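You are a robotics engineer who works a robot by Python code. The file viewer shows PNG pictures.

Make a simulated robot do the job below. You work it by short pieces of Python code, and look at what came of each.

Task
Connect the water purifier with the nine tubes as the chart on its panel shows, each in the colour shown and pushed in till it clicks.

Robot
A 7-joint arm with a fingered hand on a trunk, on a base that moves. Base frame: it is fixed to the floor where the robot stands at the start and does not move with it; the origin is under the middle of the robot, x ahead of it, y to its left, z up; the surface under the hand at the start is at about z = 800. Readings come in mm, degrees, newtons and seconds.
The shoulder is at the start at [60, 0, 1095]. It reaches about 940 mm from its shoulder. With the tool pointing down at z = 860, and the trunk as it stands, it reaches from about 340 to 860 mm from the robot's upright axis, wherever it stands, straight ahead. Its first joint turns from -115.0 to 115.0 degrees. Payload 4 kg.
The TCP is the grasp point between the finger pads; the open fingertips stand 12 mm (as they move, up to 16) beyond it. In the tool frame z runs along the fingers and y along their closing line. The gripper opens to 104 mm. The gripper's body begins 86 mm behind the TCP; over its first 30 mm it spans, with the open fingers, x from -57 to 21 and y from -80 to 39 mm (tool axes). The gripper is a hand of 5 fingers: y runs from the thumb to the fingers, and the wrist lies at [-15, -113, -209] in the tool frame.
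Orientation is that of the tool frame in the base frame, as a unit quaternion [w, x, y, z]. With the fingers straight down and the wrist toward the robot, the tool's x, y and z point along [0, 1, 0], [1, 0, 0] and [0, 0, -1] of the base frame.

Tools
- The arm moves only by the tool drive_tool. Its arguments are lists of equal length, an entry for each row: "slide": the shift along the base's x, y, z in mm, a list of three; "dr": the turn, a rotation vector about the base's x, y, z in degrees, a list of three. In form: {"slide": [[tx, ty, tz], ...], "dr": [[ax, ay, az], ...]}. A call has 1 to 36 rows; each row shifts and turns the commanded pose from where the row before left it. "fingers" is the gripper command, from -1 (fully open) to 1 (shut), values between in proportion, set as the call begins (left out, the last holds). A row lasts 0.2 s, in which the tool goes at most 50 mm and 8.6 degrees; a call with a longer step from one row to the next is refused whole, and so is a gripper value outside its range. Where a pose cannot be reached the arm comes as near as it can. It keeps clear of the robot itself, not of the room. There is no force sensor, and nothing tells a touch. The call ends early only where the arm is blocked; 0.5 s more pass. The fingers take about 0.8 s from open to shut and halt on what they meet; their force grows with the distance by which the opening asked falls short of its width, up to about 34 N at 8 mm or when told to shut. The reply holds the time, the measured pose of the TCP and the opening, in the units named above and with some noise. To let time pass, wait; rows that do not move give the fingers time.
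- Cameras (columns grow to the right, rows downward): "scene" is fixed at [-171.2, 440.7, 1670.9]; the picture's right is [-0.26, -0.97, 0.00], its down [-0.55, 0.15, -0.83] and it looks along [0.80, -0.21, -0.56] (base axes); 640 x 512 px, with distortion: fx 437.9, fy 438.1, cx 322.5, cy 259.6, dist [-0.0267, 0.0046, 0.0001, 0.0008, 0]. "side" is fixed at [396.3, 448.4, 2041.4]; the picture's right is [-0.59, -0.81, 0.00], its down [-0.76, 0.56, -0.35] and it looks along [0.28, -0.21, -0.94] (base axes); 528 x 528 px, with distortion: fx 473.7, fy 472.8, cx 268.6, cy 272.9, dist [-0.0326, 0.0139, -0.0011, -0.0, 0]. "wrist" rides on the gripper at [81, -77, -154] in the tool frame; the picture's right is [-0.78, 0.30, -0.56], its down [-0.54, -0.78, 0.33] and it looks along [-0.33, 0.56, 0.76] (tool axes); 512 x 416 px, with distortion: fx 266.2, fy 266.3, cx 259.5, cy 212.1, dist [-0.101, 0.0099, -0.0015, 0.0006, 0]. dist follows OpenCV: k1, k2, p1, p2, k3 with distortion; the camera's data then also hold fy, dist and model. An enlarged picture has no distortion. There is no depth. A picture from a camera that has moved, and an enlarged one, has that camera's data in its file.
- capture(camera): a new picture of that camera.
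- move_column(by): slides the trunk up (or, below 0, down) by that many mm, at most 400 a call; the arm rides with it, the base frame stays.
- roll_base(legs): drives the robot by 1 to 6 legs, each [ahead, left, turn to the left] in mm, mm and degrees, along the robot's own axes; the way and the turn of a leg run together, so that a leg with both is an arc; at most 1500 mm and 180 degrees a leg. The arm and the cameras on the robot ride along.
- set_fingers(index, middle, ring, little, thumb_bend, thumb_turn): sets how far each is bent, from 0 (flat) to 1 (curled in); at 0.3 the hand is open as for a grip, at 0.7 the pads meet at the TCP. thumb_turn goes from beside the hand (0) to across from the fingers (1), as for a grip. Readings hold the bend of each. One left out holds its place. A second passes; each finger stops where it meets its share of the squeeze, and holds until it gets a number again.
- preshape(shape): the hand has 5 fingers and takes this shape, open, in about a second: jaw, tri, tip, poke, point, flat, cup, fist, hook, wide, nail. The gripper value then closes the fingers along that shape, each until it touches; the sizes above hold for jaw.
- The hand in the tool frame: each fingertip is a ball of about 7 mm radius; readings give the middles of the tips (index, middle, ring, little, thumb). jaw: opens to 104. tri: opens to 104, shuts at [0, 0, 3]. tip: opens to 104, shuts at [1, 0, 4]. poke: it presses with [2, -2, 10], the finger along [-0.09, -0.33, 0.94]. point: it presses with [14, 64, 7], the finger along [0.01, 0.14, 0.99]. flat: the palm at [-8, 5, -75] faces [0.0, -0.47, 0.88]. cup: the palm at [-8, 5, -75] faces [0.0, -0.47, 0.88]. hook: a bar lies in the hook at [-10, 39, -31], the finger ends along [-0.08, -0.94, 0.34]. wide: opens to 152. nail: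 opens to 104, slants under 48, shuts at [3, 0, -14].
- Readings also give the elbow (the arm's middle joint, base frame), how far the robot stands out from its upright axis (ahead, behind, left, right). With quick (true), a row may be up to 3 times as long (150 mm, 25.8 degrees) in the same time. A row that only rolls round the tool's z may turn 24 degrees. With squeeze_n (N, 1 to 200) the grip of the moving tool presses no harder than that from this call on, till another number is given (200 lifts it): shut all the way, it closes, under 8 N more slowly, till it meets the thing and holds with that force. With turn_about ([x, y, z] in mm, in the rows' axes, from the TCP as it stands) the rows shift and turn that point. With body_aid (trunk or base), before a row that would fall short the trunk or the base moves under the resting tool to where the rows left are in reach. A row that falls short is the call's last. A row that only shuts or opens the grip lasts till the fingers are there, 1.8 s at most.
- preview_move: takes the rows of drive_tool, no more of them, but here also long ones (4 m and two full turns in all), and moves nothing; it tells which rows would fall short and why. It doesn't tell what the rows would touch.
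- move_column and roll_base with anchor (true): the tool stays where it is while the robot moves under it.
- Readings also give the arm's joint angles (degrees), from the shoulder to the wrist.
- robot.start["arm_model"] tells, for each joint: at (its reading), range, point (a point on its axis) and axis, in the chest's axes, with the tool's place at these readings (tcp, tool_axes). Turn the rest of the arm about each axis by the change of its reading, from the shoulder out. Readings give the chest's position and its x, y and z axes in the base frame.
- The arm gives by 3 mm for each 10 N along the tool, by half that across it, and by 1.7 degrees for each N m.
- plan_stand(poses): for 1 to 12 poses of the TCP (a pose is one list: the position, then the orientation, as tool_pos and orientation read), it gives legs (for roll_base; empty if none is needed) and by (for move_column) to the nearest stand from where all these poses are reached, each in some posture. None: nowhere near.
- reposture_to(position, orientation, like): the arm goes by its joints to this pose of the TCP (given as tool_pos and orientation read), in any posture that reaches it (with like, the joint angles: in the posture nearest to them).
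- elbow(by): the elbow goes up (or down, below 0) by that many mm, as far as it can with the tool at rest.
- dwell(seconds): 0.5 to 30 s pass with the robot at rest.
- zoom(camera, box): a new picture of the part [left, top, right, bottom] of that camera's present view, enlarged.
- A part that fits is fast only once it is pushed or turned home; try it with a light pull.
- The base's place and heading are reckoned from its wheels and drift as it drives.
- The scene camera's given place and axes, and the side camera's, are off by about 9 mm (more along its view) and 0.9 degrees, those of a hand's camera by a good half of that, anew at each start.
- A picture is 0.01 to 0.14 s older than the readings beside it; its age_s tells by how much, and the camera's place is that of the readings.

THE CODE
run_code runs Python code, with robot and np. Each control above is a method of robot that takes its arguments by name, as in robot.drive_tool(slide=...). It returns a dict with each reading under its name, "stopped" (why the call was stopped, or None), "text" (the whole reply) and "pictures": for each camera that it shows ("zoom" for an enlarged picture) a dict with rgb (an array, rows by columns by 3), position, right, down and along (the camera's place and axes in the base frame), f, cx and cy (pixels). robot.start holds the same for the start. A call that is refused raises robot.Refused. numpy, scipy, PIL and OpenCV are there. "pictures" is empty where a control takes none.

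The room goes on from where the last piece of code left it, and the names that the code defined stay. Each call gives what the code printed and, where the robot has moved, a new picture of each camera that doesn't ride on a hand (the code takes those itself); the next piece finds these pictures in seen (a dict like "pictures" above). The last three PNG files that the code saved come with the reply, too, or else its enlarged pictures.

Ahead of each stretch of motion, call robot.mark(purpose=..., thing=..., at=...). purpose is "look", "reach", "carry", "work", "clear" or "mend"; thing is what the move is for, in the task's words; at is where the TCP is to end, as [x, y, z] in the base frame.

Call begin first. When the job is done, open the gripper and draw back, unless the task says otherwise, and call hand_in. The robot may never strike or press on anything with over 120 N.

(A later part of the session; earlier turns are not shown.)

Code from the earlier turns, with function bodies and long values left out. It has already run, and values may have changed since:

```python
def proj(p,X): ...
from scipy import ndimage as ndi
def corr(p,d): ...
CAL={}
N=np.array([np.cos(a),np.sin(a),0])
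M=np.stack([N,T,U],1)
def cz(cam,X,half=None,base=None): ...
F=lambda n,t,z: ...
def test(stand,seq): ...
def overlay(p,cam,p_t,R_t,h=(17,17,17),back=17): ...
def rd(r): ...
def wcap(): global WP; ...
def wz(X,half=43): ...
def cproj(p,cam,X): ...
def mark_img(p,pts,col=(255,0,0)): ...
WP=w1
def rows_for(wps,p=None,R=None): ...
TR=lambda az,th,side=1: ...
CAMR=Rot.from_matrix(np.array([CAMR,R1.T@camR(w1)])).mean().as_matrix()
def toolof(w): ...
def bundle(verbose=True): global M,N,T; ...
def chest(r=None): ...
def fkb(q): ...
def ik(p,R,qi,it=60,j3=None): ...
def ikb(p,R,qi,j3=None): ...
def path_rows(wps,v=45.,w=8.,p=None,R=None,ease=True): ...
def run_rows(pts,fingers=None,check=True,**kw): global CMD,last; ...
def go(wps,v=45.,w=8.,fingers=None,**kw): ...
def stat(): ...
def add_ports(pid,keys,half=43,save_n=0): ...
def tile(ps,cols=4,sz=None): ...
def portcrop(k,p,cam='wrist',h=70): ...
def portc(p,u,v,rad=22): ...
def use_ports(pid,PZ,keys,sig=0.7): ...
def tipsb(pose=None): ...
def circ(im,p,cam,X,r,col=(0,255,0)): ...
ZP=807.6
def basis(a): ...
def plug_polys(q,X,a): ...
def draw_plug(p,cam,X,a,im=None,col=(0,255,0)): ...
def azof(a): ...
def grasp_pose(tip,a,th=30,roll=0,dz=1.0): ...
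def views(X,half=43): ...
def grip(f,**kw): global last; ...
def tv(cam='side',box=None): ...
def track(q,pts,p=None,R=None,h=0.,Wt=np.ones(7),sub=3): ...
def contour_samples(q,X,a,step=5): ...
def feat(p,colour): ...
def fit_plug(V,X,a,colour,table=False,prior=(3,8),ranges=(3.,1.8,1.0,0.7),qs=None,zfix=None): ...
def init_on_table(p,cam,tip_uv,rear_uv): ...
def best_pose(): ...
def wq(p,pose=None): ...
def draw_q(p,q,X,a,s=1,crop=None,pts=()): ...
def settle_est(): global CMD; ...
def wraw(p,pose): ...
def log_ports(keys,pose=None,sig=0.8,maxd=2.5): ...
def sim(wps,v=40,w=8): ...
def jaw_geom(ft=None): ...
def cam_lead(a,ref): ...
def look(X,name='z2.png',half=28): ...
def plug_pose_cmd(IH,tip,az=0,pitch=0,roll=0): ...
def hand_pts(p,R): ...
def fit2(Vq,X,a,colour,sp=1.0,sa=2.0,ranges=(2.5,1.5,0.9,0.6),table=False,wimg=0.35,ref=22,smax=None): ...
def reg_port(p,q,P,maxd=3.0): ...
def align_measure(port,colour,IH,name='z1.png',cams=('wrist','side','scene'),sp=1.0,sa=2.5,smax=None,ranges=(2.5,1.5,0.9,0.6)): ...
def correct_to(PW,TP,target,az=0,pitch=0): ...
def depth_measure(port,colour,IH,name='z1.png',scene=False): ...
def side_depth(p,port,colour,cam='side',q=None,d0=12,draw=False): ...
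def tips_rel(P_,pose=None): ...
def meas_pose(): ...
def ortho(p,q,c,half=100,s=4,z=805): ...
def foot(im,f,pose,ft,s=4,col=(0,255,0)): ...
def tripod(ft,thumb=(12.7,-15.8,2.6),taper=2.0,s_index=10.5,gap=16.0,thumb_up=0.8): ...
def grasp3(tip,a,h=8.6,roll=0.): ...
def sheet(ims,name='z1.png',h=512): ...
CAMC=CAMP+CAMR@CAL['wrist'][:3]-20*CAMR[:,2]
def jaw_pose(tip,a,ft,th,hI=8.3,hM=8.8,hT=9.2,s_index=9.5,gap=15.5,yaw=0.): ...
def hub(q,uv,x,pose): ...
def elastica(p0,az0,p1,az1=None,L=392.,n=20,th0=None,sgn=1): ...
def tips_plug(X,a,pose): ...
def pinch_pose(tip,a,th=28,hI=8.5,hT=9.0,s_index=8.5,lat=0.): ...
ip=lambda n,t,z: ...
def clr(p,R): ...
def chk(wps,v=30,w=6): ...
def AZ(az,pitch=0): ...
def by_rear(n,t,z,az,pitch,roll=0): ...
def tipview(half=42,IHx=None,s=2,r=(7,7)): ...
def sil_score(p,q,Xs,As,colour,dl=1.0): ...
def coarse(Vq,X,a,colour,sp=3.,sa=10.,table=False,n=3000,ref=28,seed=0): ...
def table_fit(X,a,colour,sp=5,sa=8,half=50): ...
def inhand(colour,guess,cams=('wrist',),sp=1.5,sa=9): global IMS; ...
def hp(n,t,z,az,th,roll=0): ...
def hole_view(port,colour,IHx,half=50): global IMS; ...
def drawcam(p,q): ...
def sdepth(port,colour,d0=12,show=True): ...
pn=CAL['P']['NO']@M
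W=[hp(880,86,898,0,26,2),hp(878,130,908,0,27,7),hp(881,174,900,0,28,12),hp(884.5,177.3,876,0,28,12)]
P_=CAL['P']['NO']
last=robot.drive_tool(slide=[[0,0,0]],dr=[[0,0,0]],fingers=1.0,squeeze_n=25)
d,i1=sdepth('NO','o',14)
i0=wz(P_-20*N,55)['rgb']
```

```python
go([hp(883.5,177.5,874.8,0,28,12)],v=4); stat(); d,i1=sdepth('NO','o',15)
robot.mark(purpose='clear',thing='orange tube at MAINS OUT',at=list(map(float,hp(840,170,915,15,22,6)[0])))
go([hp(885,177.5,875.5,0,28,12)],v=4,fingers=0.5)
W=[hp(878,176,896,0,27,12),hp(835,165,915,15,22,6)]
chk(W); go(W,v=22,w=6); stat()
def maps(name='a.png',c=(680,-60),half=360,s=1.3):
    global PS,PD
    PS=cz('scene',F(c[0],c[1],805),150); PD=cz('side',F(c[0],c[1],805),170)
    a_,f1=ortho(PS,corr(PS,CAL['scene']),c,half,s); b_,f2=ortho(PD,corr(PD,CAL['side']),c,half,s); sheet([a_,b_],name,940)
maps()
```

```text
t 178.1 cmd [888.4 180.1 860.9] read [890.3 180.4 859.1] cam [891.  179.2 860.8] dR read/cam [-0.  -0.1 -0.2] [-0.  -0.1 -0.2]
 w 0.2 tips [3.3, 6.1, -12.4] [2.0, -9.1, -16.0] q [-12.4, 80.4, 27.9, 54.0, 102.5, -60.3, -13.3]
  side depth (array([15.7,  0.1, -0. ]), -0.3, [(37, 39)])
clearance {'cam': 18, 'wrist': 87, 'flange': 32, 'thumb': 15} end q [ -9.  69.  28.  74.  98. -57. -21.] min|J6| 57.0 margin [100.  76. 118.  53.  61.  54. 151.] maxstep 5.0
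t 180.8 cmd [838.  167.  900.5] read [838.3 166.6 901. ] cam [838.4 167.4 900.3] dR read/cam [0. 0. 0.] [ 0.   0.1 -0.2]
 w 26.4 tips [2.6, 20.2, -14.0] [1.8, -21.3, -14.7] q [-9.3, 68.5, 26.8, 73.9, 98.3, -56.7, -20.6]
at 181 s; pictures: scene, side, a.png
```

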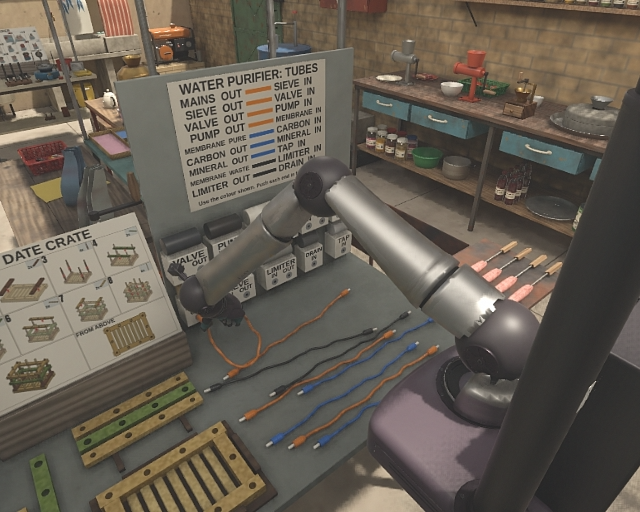

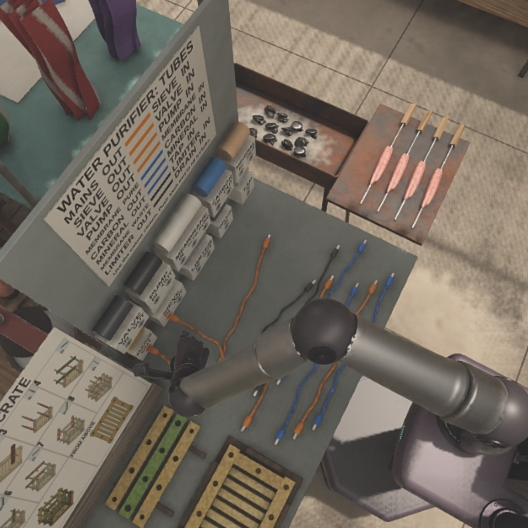

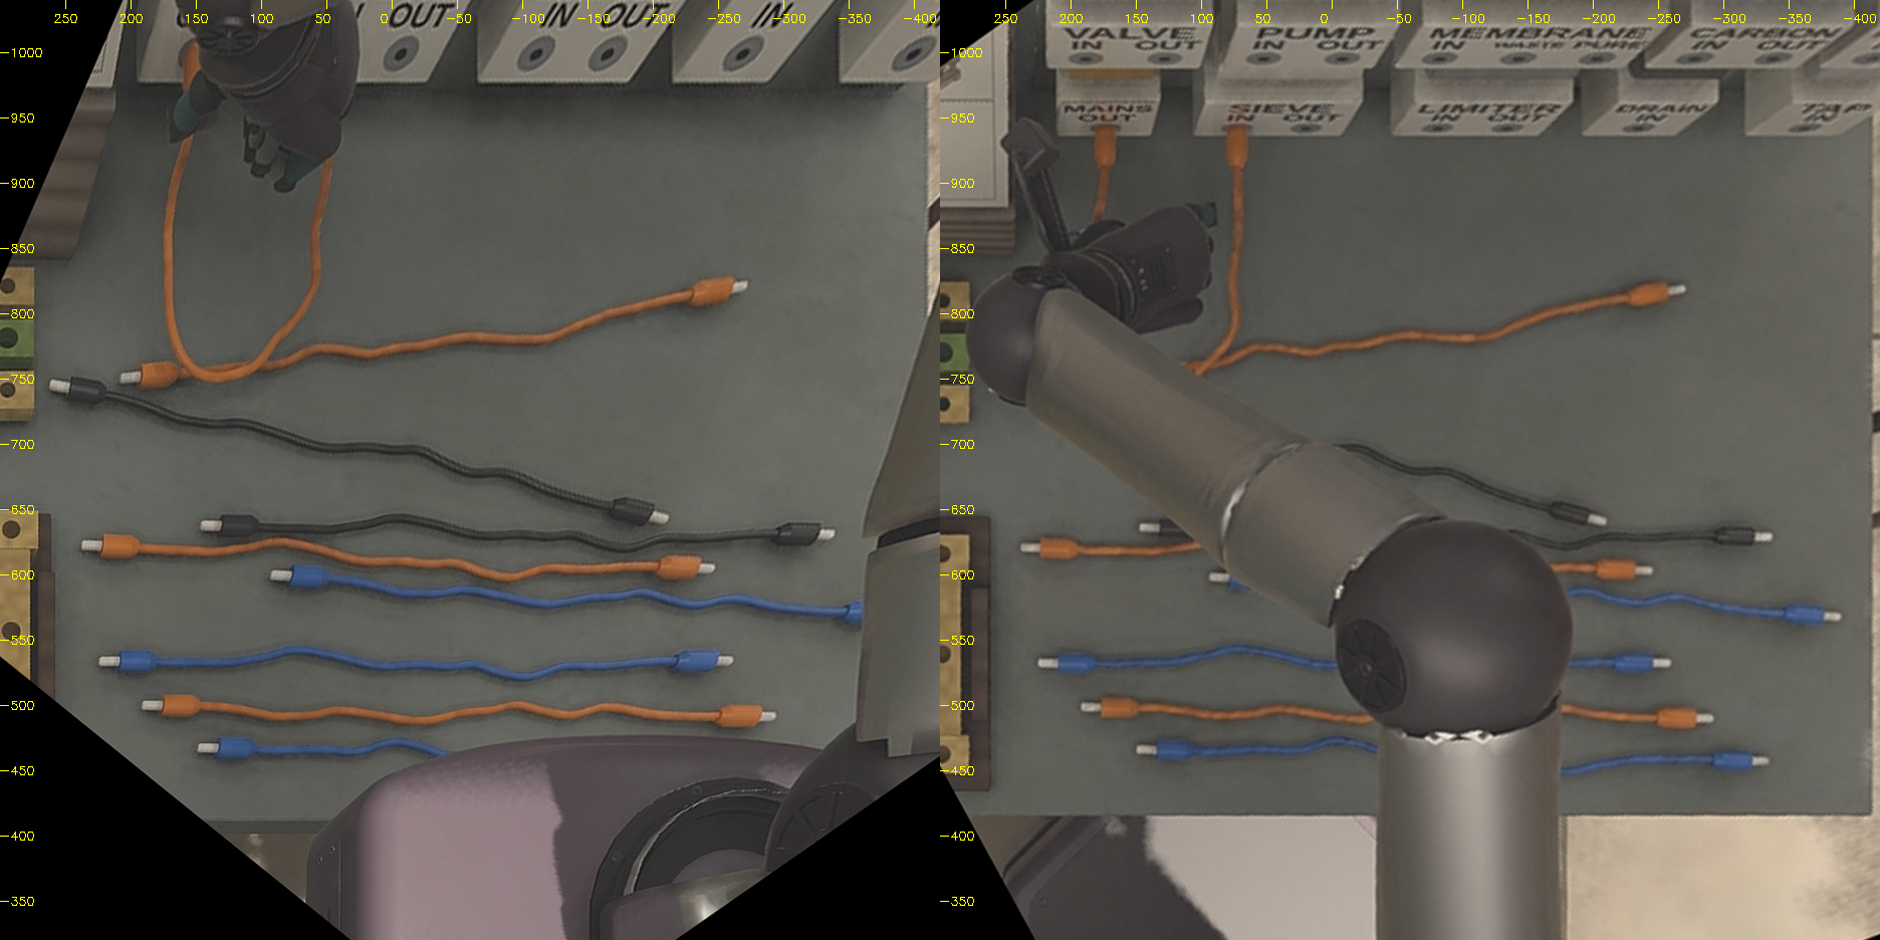

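```python
def clr(p,R):
    out={}
    cor=np.array([[i,j,k] for i in(-12,12) for j in(-12,12) for k in(-12,12)],float)@CAMR.T+CAMC
    one=lambda v:((p+R@np.array(v,float))@M)[None]
    parts={'cam':((p+cor@R.T)@M,0),'wrist':(one([-15,-113,-209.]),42),'flange':(one([-18,-65,-130.]),42),'thumb':(one([5,-48,-70.]),18)}
    for k,(P,r) in parts.items():
        ds=[]
        for n,t,z in P:
            db=np.linalg.norm([max(918.7-n,0),max(t-225,-380-t,0),max(z-1113,853-z,0)])
            dp=np.linalg.norm([max(968.7-n,0),max(t-240,-395-t,0)])
            A=np.array([850,922.]);B=np.array([998,1180.]); x=np.array([n,z]); s=np.clip((x-A)@(B-A)/((B-A)@(B-A)),0,1); e=x-A-s*(B-A); d2=np.linalg.norm(e)
            if e@np.array([258,-148.])>0 and 0<s<1: d2=0
            if z<922: d2=max(845-n,0)
            dc=np.hypot(d2,max(245-t,0))
            ds.append(min(db,dp,dc)-r)
        out[k]=min(ds)
    return out
pv=CAL['P']['VI']@M; print(pv)
for n_,az,th,ro in((898,0,15,0),(898,0,15,12),(898,0,20,12),(903,0,20,12),(891,0,15,12)):
    w_=hp(n_,pv[1],1016,az,th,ro); print(n_,az,th,ro,{k:round(v) for k,v in clr(*w_).items()},hand_pts(*w_)['cam'],hand_pts(*w_)['wrist'])
W=[hp(790,178,880,50,18,3),hp(752,180,835,88,15),hp(752,178,808.5,88,15)]
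Q1=chk(W)
W2=[hp(752,178,822,88,15),hp(700,185,826,92,15),hp(670,190,880,75,28),hp(670,190,950,45,36),hp(740,195,1000,15,36,6),hp(820,198,1008,0,30,10),hp(870,198,1008,0,26,12)]
def sim2(Wa,Wb,v=30,w=6):
    rows=path_rows(Wa,v,w)+path_rows(Wb,v,w,p=Wa[-1][0],R=Wa[-1][1]); Q=track(last['joint angles'],rows); return Q
print(sim2(W,W2)[::3].round())
```

```text
[ 918.7  197.8 1015.4]
898 0 15 0 {'cam': 34, 'wrist': 108, 'flange': 38, 'thumb': 20} [ 939.  283. 1186.] [ 831.  310. 1199.]
898 0 15 12 {'cam': 13, 'wrist': 99, 'flange': 32, 'thumb': 15} [ 939.  245. 1200.] [ 831.  270. 1219.]
898 0 20 12 {'cam': 28, 'wrist': 109, 'flange': 40, 'thumb': 20} [ 924.  245. 1203.] [ 815.  271. 1212.]
903 0 20 12 {'cam': 23, 'wrist': 105, 'flange': 35, 'thumb': 15} [ 929.  245. 1203.] [ 820.  271. 1212.]
891 0 15 12 {'cam': 20, 'wrist': 106, 'flange': 39, 'thumb': 22} [ 932.  245. 1200.] [ 824.  270. 1219.]
clearance {'cam': 70, 'wrist': 159, 'flange': 95, 'thumb': 61} end q [  4.  75.  25.  93.  20. -27. -21.] min|J6| 27.0 margin [103.  80. 121.  55.  67.  60. 148.] maxstep 8.0
[[ -9.  68.  26.  75.  97. -55. -21.]
 [ -9.  66.  24.  84.  86. -46. -23.]
 [ -8.  65.  21.  90.  71. -37. -24.]
 [ -4.  66.  21.  96.  49. -31. -19.]
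 [  2.  70.  24.  97.  27. -27. -20.]
 [  4.  73.  24.  95.  21. -27. -21.]
 [  9.  72.  30. 108.  16. -39. -15.]
 [ 14.  70.  38. 117.  20. -51.  -5.]
 [ 11.  68.  44. 121.  34. -64.   3.]
 [  9.  66.  51. 119.  50. -75.   8.]
 [  7.  66.  57. 106.  66. -80.   7.]
 [  3.  70.  59.  83.  79. -84.  -2.]
 [ -1.  76.  60.  60.  85. -84. -19.]]
at 181 s; pictures: none, as the robot has not moved
```

```python
SG=31.
def hover_pose(X,a,th=15,h=25,sg=None,dyaw=0):
    g=(X-(sg or SG)*a)@M; return hp(g[0],g[1],800+h,azof(a)+dyaw,th)
def near_map(X,half=70):
    pose=best_pose(); g=X@M; im,f=ortho(WP,wq(WP,pose),(g[0],g[1]),half,5); return im,f
X=F(752,208,ZP); a=AZ(92)
robot.mark(purpose='reach',thing='second orange tube, left end',at=list(map(float,hover_pose(X,a,h=8)[0])))
W=[hp(785,176,880,52,18,3),hp(755,179,848,84,15),hover_pose(X,a,h=30)]
chk(W); go(W,v=28,w=8,fingers=0.58); stat()
X2,a2,img=table_fit(X,a,'o')
im,f=near_map(X2-30*a2)
sheet([img,im,cz('scene',X2-30*a2,32)['rgb']],'a.png',560)
```

```text
clearance {'cam': 71, 'wrist': 159, 'flange': 96, 'thumb': 62} end q [  6.  72.  25.  95.  18. -24. -22.] min|J6| 24.0 margin [103.  83. 121.  55.  67.  60. 149.] maxstep 8.0
t 183.5 cmd [753.4 178.6 815.1] read [752.8 177.8 813.3] cam [753.9 179.2 814.6] dR read/cam [ 0.1  0.5 -0.3] [ 0.1  0.3 -0.5]
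 w 21.9 tips [3.4, 18.4, -13.6] [2.8, -18.0, -14.9] q [5.4, 71.9, 24.7, 94.9, 17.9, -23.3, -20.9]
plug [746.1 209.5 807.6] az 96.0 [(100, 137)] score 30 was [752.  208.  807.6] 92.0
at 183 s; pictures: scene, side, a.png
```

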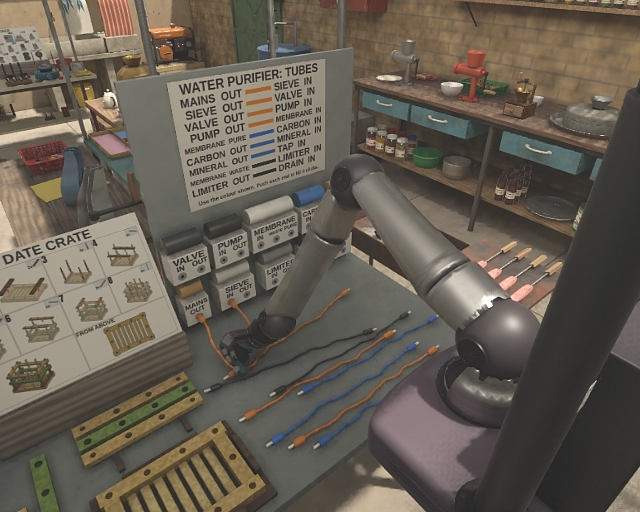

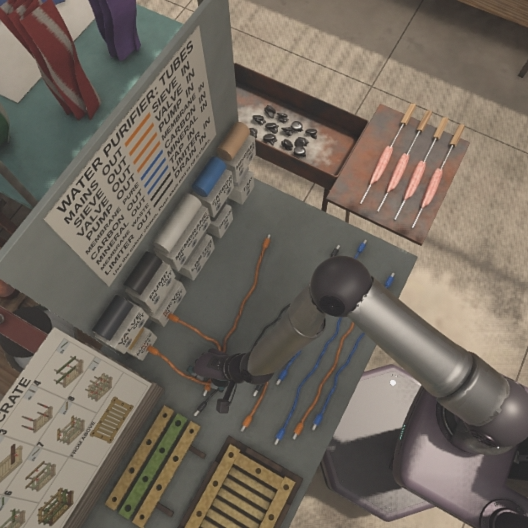

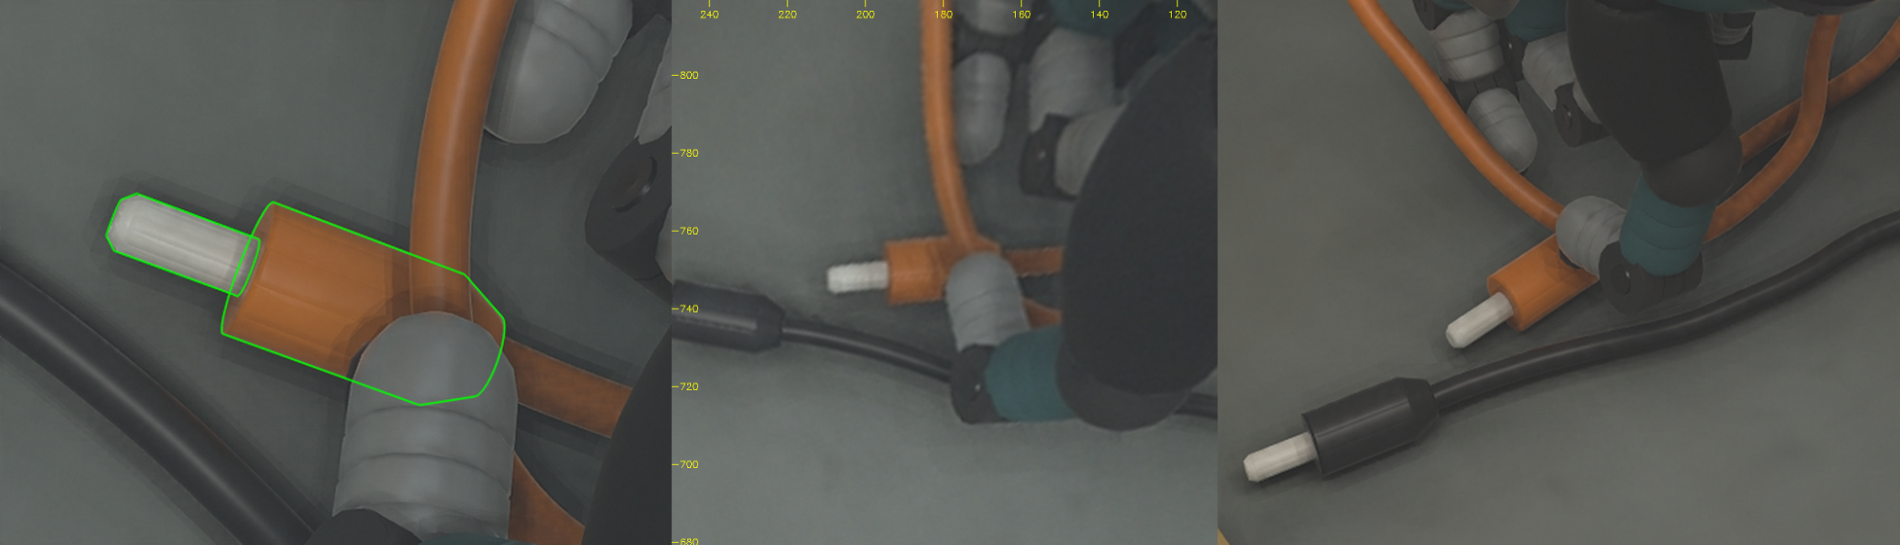

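```python
g=(X2-27.5*a2)@M; g0=(X2-11*a2)@M; az=azof(a2); print(g,g0)
W=[hp(g[0]+2,g[1]-2,848,az,15),hp(g0[0]+1,g0[1]-3,848,az,15),hp(g0[0]+1,g0[1],824,az,15),hp(g[0]+1,g[1]+5,817,az,15)]
go(W,v=12,w=4,fingers=0.62); stat()
X2,a2,img=table_fit(X2,a2,'o',sp=2,sa=4)
sheet([tipview(55),cz('scene',X2-30*a2,27)['rgb']],'a.png',640)
```

```text
[749.  182.1 807.6] [747.3 198.5 807.6]
t 185.5 cmd [750.2 188.8 802.1] read [751.1 190.3 802.3] cam [752.7 190.8 803.6] dR read/cam [ 0.5  0.2 -0.1] [ 0.4  0.2 -0.3]
 w 20.1 tips [3.1, 17.2, -13.6] [2.8, -18.0, -14.9] q [6.0, 74.5, 25.9, 93.0, 13.2, -22.1, -21.5]
plug [746.8 209.1 807.6] az 96.1 [(100, 138)] score 28 was [746.1 209.5 807.6] 96.0
at 185 s; pictures: scene, side, a.png
```

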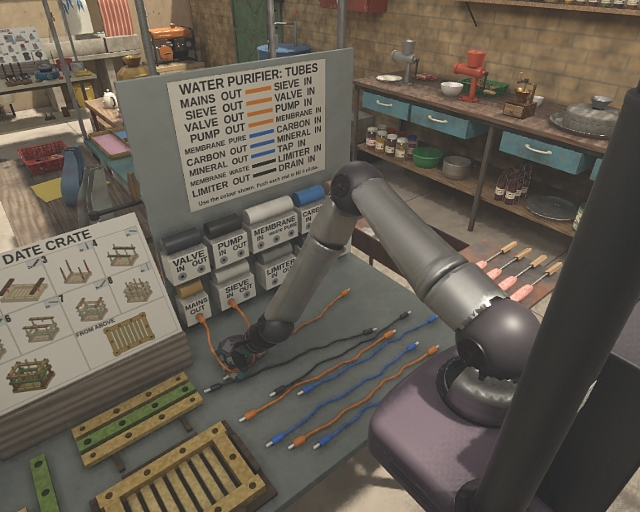

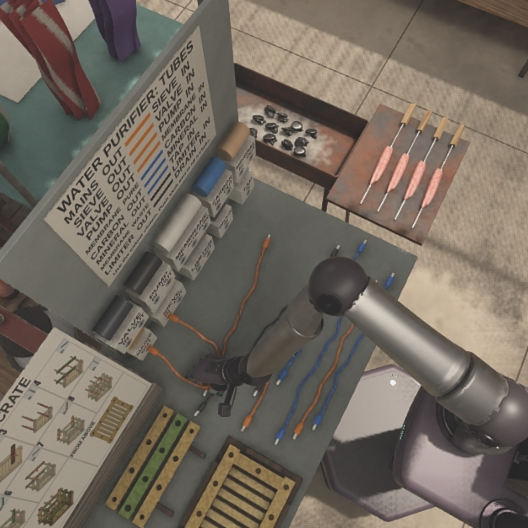

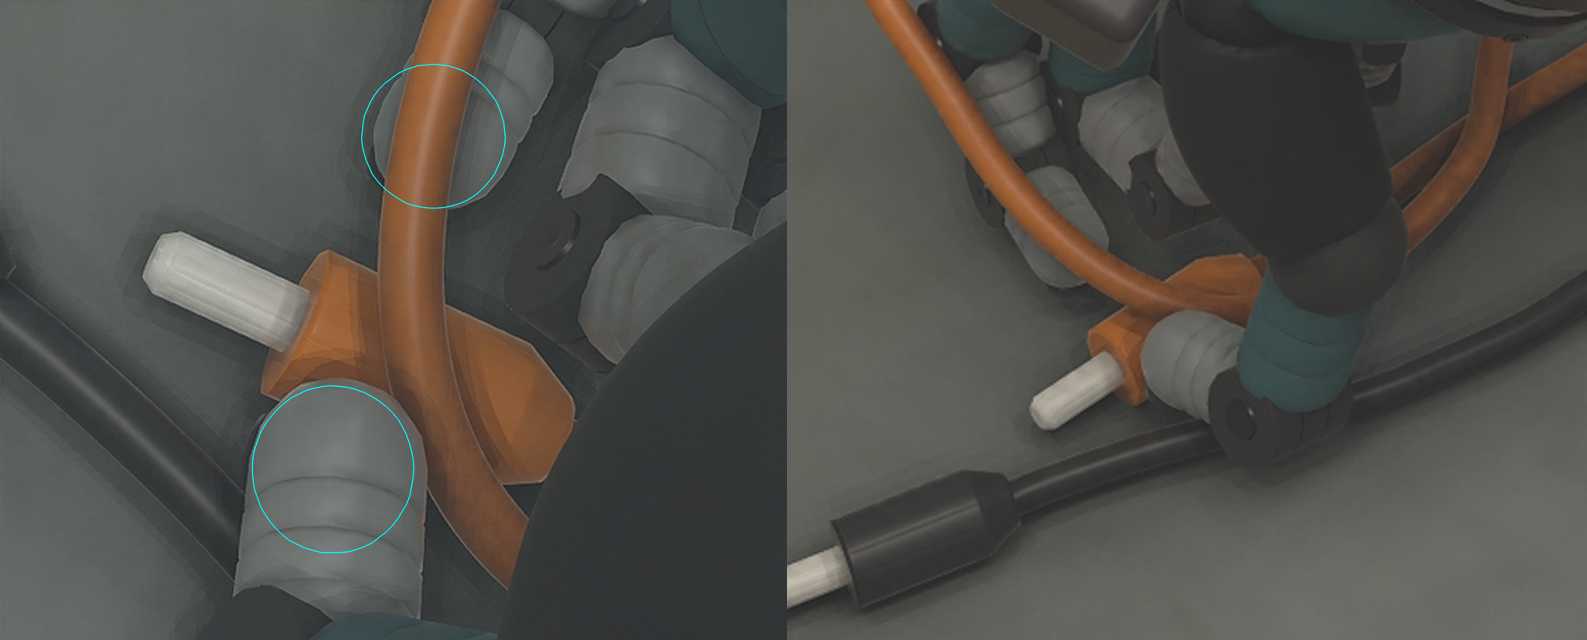

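```python
def colmask(p,colour):
    im=p['rgb'].astype(float); r,g,b=im[...,0],im[...,1],im[...,2]; L=im.mean(2)
    if colour=='o': return (r-b)/(L+10)>0.5
    if colour=='b': return (b-r)/(L+10)>0.35
    return L<45
def voxels(views,colour,nr,tr,zr,st=2.):
    G=np.stack(np.meshgrid(np.arange(*nr,st),np.arange(*tr,st),np.arange(*zr,st),indexing='ij'),-1).reshape(-1,3); Pw=G@M.T; ok=np.ones(len(G),bool)
    for p,q in views:
        m=ndi.binary_erosion(colmask(p,colour),iterations=1); uv=proj(q,Pw).round().astype(int); H,W_=m.shape
        ins=(uv[:,0]>=0)&(uv[:,0]<W_)&(uv[:,1]>=0)&(uv[:,1]<H); o=np.zeros(len(G),bool); o[ins]=m[uv[ins,1],uv[ins,0]]; ok&=o
    return G[ok]
ps=cz('scene',F(820,170,840),50); pd=cz('side',F(820,170,840),50); pw=WP
V=voxels([(ps,corr(ps,CAL['scene'])),(pd,corr(pd,CAL['side']))],'o',(730,900),(160,215),(812,890),1.5)
for n in range(740,900,15):
    s=V[np.abs(V[:,0]-n)<3]
    if len(s): print(n,s.mean(0).round(),s.min(0)[1:],s.max(0)[1:])
print('wrist+scene')
V=voxels([(ps,corr(ps,CAL['scene'])),(pw,wq(pw))],'o',(730,900),(160,215),(815,890),1.5)
for n in range(740,900,15):
    s=V[np.abs(V[:,0]-n)<3]
    if len(s): print(n,s.mean(0).round(),s.min(0)[1:],s.max(0)[1:])
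sheet([ps['rgb'],pd['rgb'],pw['rgb']],'a.png',560)
```

```text
740 [741. 191. 830.] [184. 812.] [194.5 842. ]
755 [754. 190. 822.] [181. 812.] [194.5 836. ]
770 [770. 196. 832.] [193.  816.5] [199. 848.]
785 [785. 198. 838.] [194.5 818. ] [200.5 857. ]
800 [800. 199. 848.] [196.  825.5] [202.  879.5]
815 [815. 199. 862.] [196.  831.5] [202.  888.5]
830 [830. 195. 863.] [191.5 824. ] [199.  888.5]
845 [845. 190. 860.] [187.  816.5] [193.  888.5]
860 [860. 185. 852.] [181. 812.] [188.5 888.5]
875 [875. 180. 848.] [178. 812.] [184.  888.5]
890 [890. 178. 861.] [173.5 812. ] [184.  888.5]
wrist+scene
740 [740. 188. 829.] [172. 815.] [199. 845.]
755 [755. 193. 829.] [173.5 815. ] [200.5 851. ]
770 [770. 197. 835.] [190. 815.] [203.5 864.5]
785 [785. 198. 840.] [191.5 815. ] [203.5 869. ]
800 [800. 198. 845.] [193. 815.] [203.5 879.5]
815 [815. 198. 852.] [191.5 815. ] [200.5 881. ]
830 [830. 196. 859.] [191.5 822.5] [197.5 884. ]
845 [845. 190. 866.] [187.  837.5] [193.  888.5]
860 [860. 185. 873.] [181.  849.5] [188.5 888.5]
875 [875. 182. 876.] [178. 854.] [188.5 888.5]
890 [890. 180. 878.] [175. 854.] [188.5 888.5]
at 185 s; pictures: a.png
```

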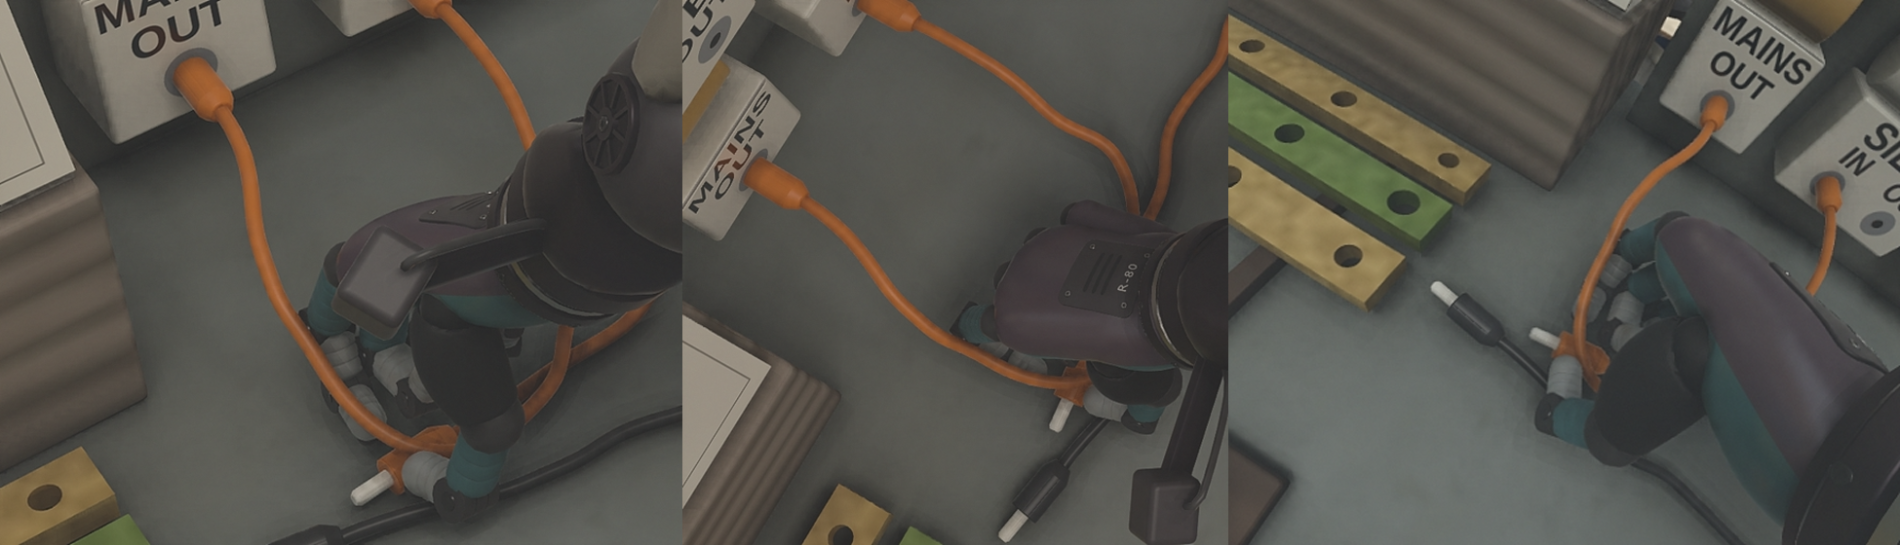

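```python
robot.mark(purpose='mend',thing='second orange tube, left end (get the index out of the first loop)',at=list(map(float,hp(g[0],g[1],808,az,15)[0])))
W=[hp(g[0]+1,g[1]-4,845,az,15),hp(g[0],g[1]+2,870,az,15),hp(g0[0]-1,g0[1]+6,868,az,15),hp(g0[0],g0[1]+6,826,az,15),hp(g[0]+1,g[1]+4,817,az,15)]
go(W,v=15,w=4); stat()
X2,a2,img=table_fit(X2,a2,'o',sp=2,sa=4)
sheet([tipview(55),cz('scene',X2-30*a2,27)['rgb']],'a.png',640)
```

```text
t 188.1 cmd [750.2 187.8 802.1] read [750.6 188.2 802.1] cam [752.2 188.  802.1] dR read/cam [0.3 0.2 0. ] [ 0.4  0.2 -0.1]
 w 20.0 tips [3.1, 17.2, -13.6] [2.8, -18.0, -14.9] q [6.4, 74.1, 26.1, 93.5, 13.2, -22.0, -21.8]
plug [746.9 209.3 807.6] az 96.2 [(100, 138)] score 29 was [746.8 209.1 807.6] 96.1
at 188 s; pictures: scene, side, a.png
```

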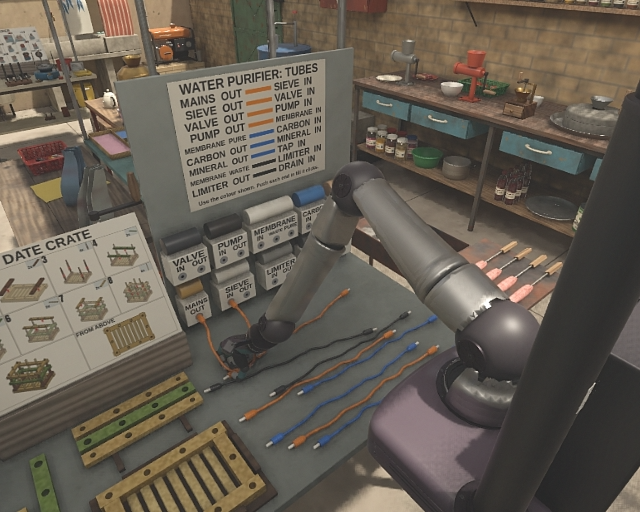

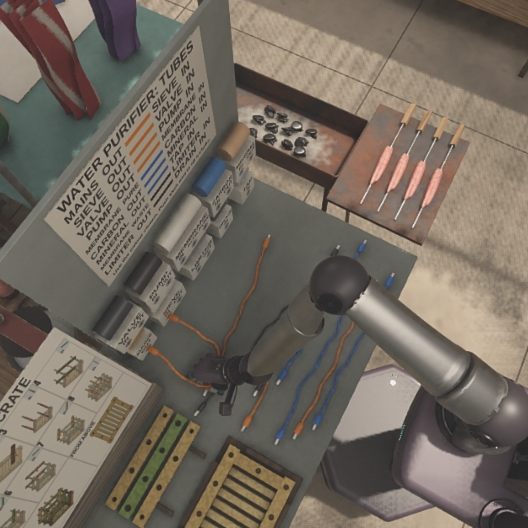

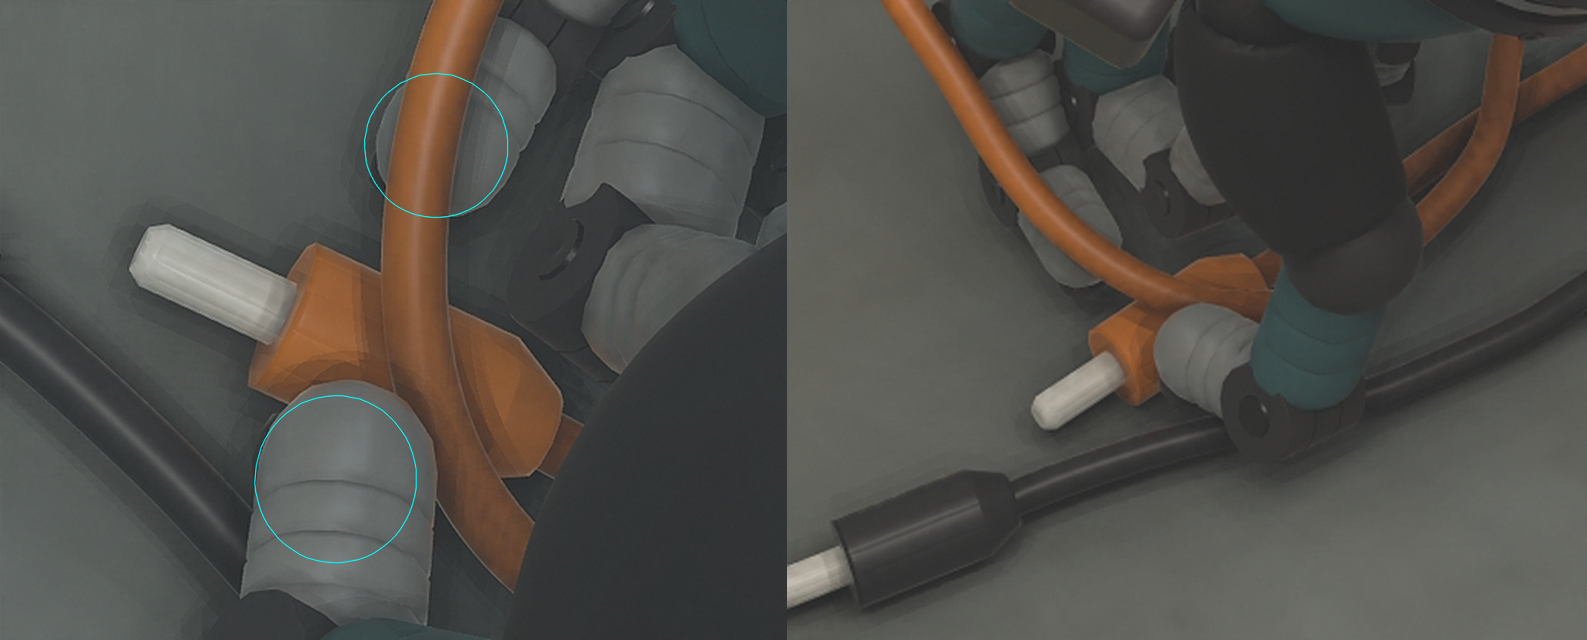

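```python
W=[hp(g[0]+1,g[1]-6,828,az,15),hp(g[0]+2,g[1]-8,875,az,15),hp(g0[0]-2,g0[1]+24,880,az,15)]
chk(W); go(W,v=20,w=4); stat()
ps=cz('scene',F(790,190,850),40); pw=WP
V=voxels([(ps,corr(ps,CAL['scene'])),(pw,wq(pw))],'o',(730,900),(160,235),(817,900),1.5)
for n in range(740,860,15):
    s=V[np.abs(V[:,0]-n)<3]
    if len(s): print(n,s.mean(0).round(),s.min(0)[1:],s.max(0)[1:])
sheet([ps['rgb'],pw['rgb']],'a.png',640)
```

```text
clearance {'cam': 189, 'wrist': 225, 'flange': 151, 'thumb': 138} end q [ -1.  64.  23.  97.  23. -19. -21.] min|J6| 18.0 margin [104.  82. 121.  53. 141.  94. 150.] maxstep 5.0
t 190.0 cmd [745.5 224.2 865.1] read [746.1 222.4 864.5] cam [746.3 223.6 865.6] dR read/cam [ 0.4  0.2 -0.3] [ 0.3  0.2 -0.3]
 w 20.6 tips [1.6, 17.7, -12.9] [2.8, -18.0, -14.9] q [-1.1, 63.2, 22.9, 97.7, 22.5, -18.9, -20.1]
740 [741. 224. 877.] [190. 826.] [232.  890.5]
755 [755. 230. 875.] [223. 862.] [233.5 887.5]
770 [769. 232. 873.] [227.5 857.5] [233.5 886. ]
785 [782. 230. 866.] [230.5 866.5] [230.5 866.5]
at 190 s; pictures: scene, side, a.png
```

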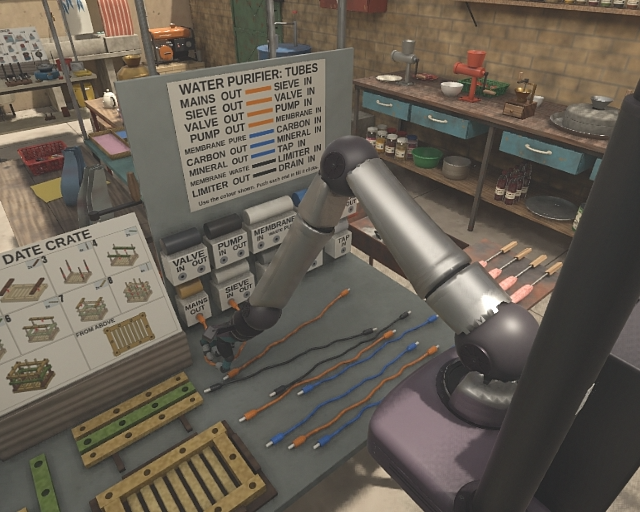

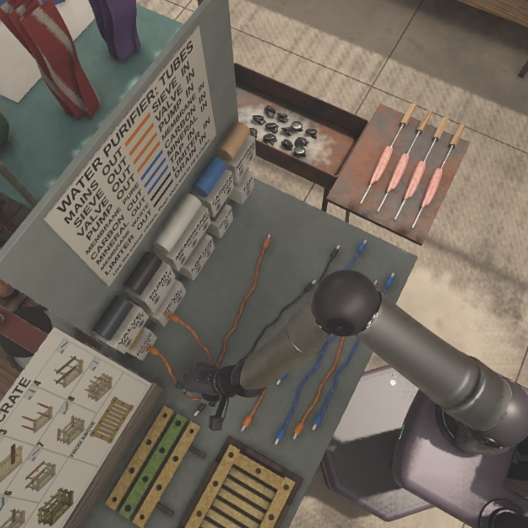

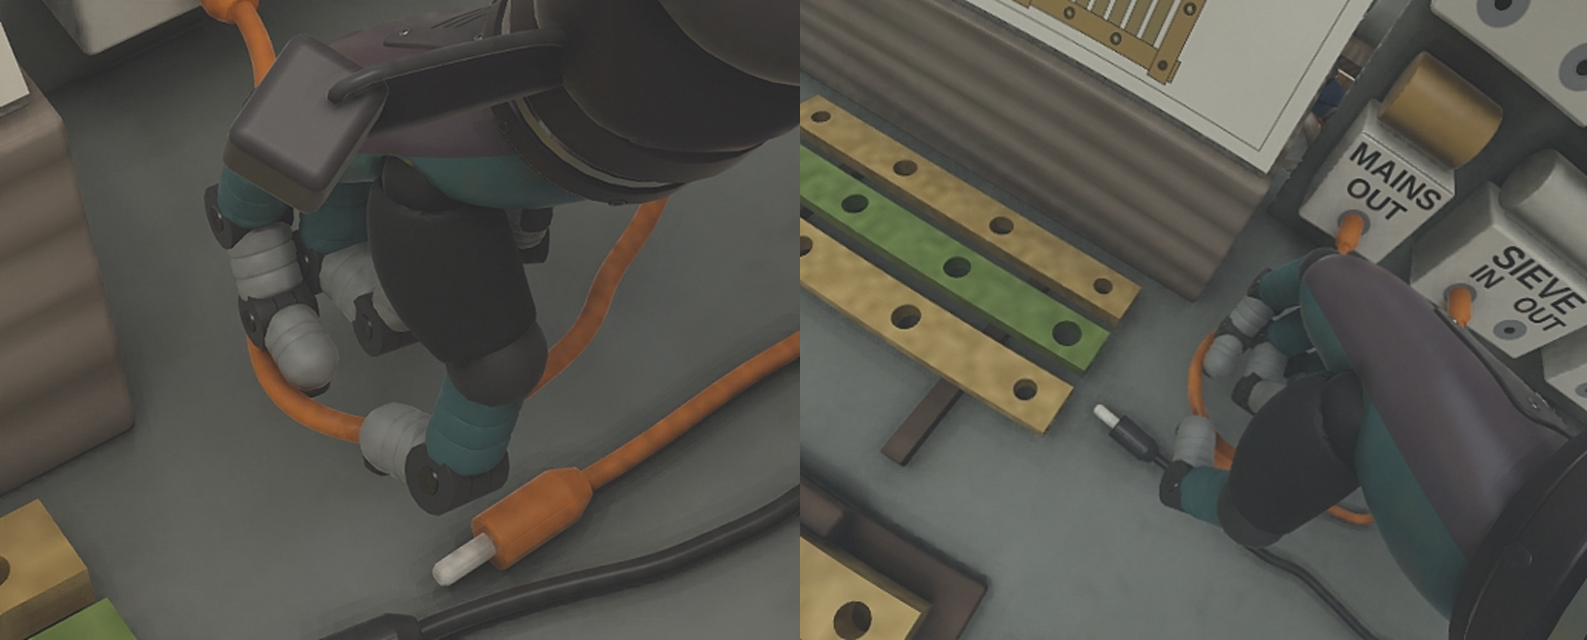

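```python
c=F(765,215,875)
a1=wz(c,75); a2z=cz('scene',c,22); a3=cz('side',c,24)
sheet([a1['rgb'],a2z['rgb'],a3['rgb']],'a.png',640)
pd=cz('side',F(800,190,860),50)
V=voxels([(ps,corr(ps,CAL['scene'])),(pd,corr(pd,CAL['side']))],'o',(700,900),(160,260),(817,920),1.5)
for n in range(720,900,15):
    s=V[np.abs(V[:,0]-n)<3]
    if len(s): print(n,s.mean(0).round(),s.min(0)[1:],s.max(0)[1:])
print(last['fingertips'],last['bend'])
```

```text
750 [750. 227. 873.] [221.5 865. ] [230.5 883. ]
765 [765. 232. 877.] [229. 865.] [233.5 889. ]
780 [778. 231. 871.] [230.5 862. ] [232. 880.]
825 [825. 215. 823.] [212.5 817. ] [217. 832.]
840 [841. 195. 910.] [191.5 895. ] [197.5 919. ]
855 [855. 189. 895.] [185.5 881.5] [191.5 910. ]
870 [870. 184. 882.] [181.  866.5] [187.  896.5]
885 [885. 180. 870.] [178. 853.] [182.5 884.5]
[[1.6, 17.7, -12.9], [-8.9, -4.3, -47.2], [-25.7, -6.8, -54.4], [-36.4, -8.0, -61.9], [2.8, -18.0, -14.9]] [0.72, 0.93, 0.95, 0.96, 0.5, 1.0]
at 190 s; pictures: a.png
```

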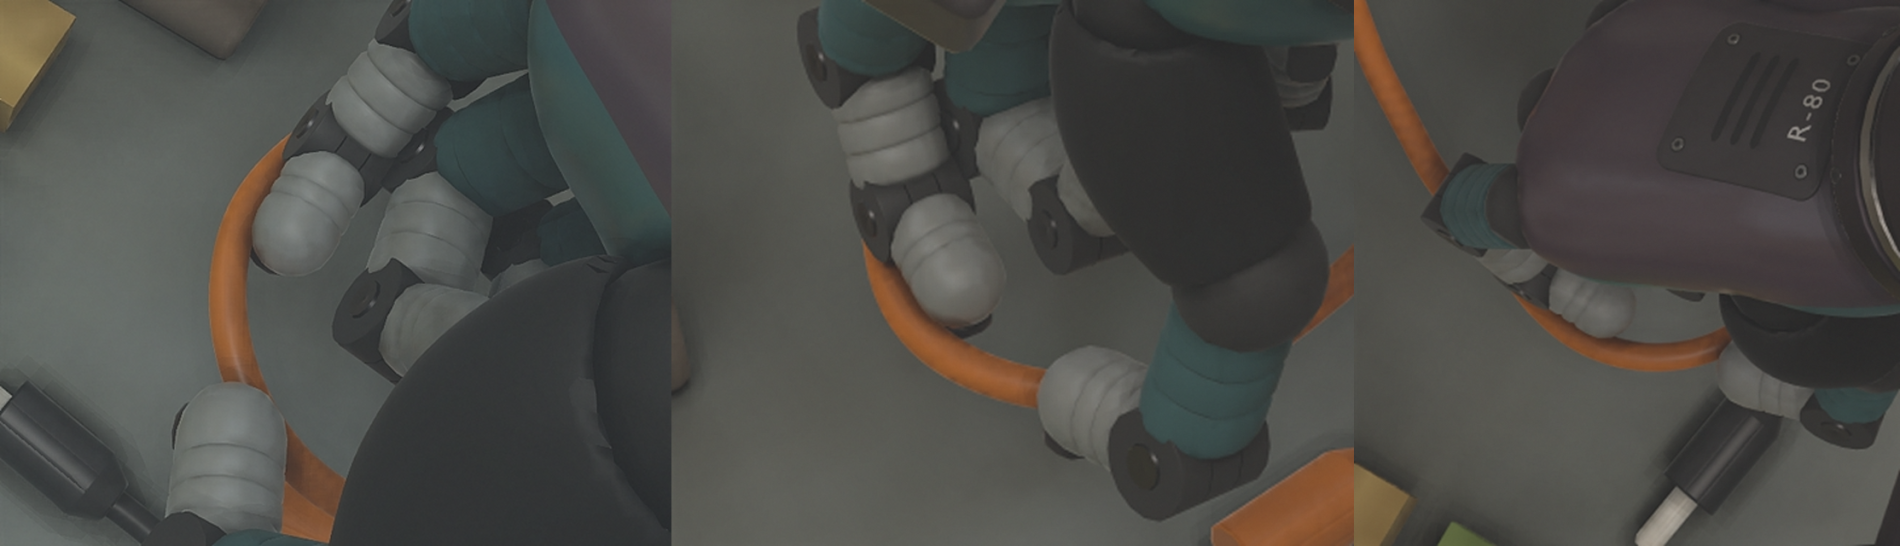

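```python
W=[hp(g0[0]-6,g0[1]+16,912,az,15)]
go(W,v=16,w=4); stat()
ps=cz('scene',F(790,190,850),45); pd=cz('side',F(800,170,850),50)
V=voxels([(ps,corr(ps,CAL['scene'])),(pd,corr(pd,CAL['side']))],'o',(700,900),(160,260),(817,920),1.5)
for n in range(720,900,15):
    s=V[np.abs(V[:,0]-n)<3]
    if len(s): print(n,s.mean(0).round(),s.min(0)[1:],s.max(0)[1:])
sheet([ps['rgb'],pd['rgb'],WP['rgb']],'a.png',560)
```

```text
t 191.5 cmd [741.5 216.2 897.1] read [741.7 217.2 897.5] cam [742.7 216.2 897.5] dR read/cam [ 0.5  0.2 -0.2] [ 0.3  0.2 -0.2]
 w 18.8 tips [3.0, 17.5, -12.5] [2.9, -17.1, -15.0] q [-0.4, 58.1, 22.9, 100.8, 24.5, -16.9, -20.8]
810 [810. 194. 849.] [194.5 848.5] [194.5 850. ]
855 [858. 186. 913.] [185.5 913. ] [185.5 913. ]
870 [870. 183. 902.] [181.  896.5] [184.  908.5]
885 [886. 180. 889.] [176.5 877. ] [184. 898.]
at 192 s; pictures: scene, side, a.png
```

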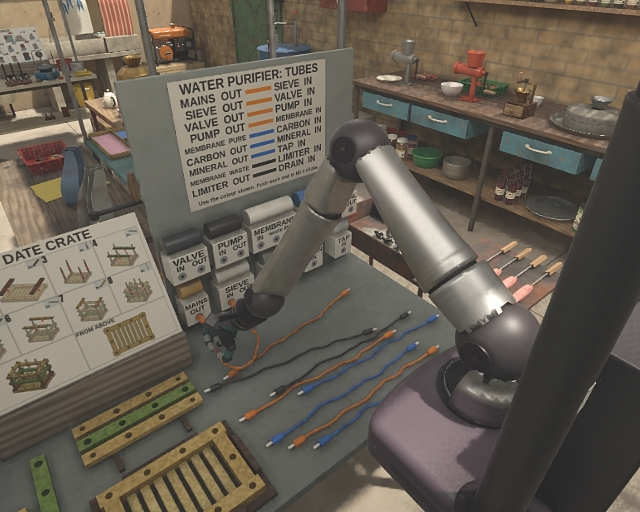

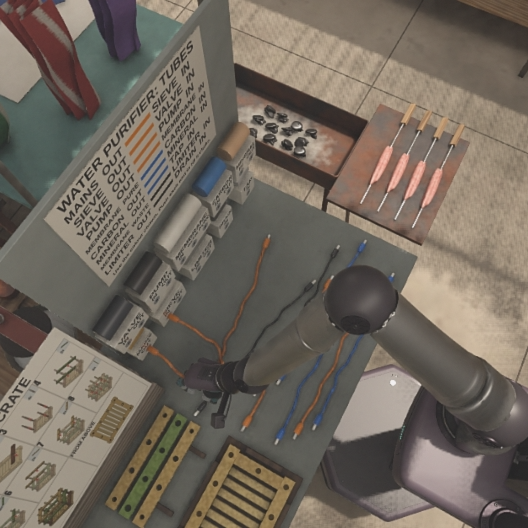

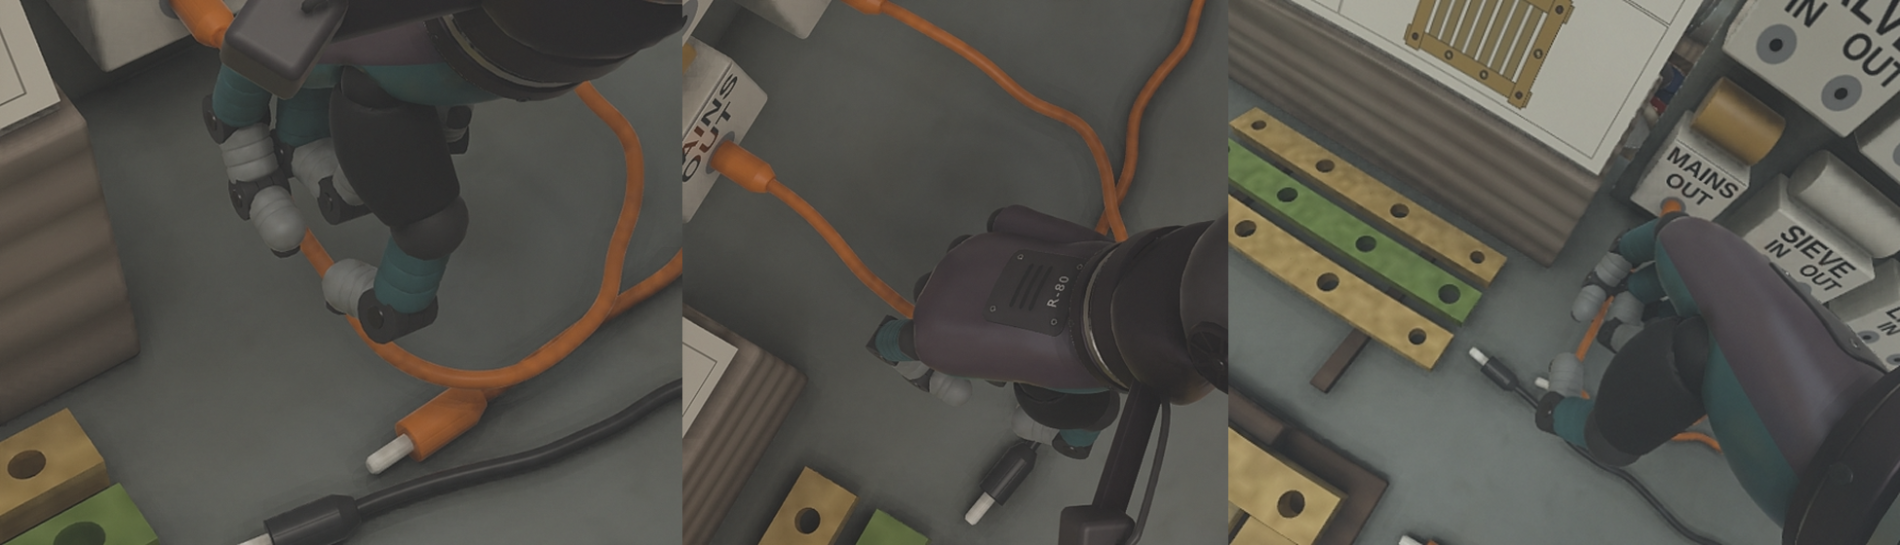

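```python
robot.mark(purpose='reach',thing='second orange tube, left end',at=list(map(float,hp(g[0],g[1],808,az,15)[0])))
W=[hp(g0[0]-2,225,870,az,15),hp(g0[0]-2,224,830,az,15),hp(g0[0],200,824,az,15),hp(g[0]+.5,g[1]+3,817,az,15)]
go(W,v=18,w=4); stat()
X2,a2,img=table_fit(X2,a2,'o',sp=2,sa=4)
sheet([tipview(55),cz('scene',X2-30*a2,27)['rgb']],'a.png',640)
```

```text
t 194.1 cmd [749.7 186.8 802.1] read [749.1 186.3 803.3] cam [751.2 187.1 803.3] dR read/cam [0.3 0.2 0. ] [ 0.3  0.2 -0.1]
 w 20.0 tips [3.2, 16.8, -14.3] [2.9, -17.1, -15.0] q [6.3, 74.0, 25.6, 93.7, 12.3, -22.0, -20.7]
plug [746.7 209.6 807.6] az 96.0 [(115, 138)] score 32 was [746.9 209.3 807.6] 96.2
at 194 s; pictures: scene, side, a.png
```

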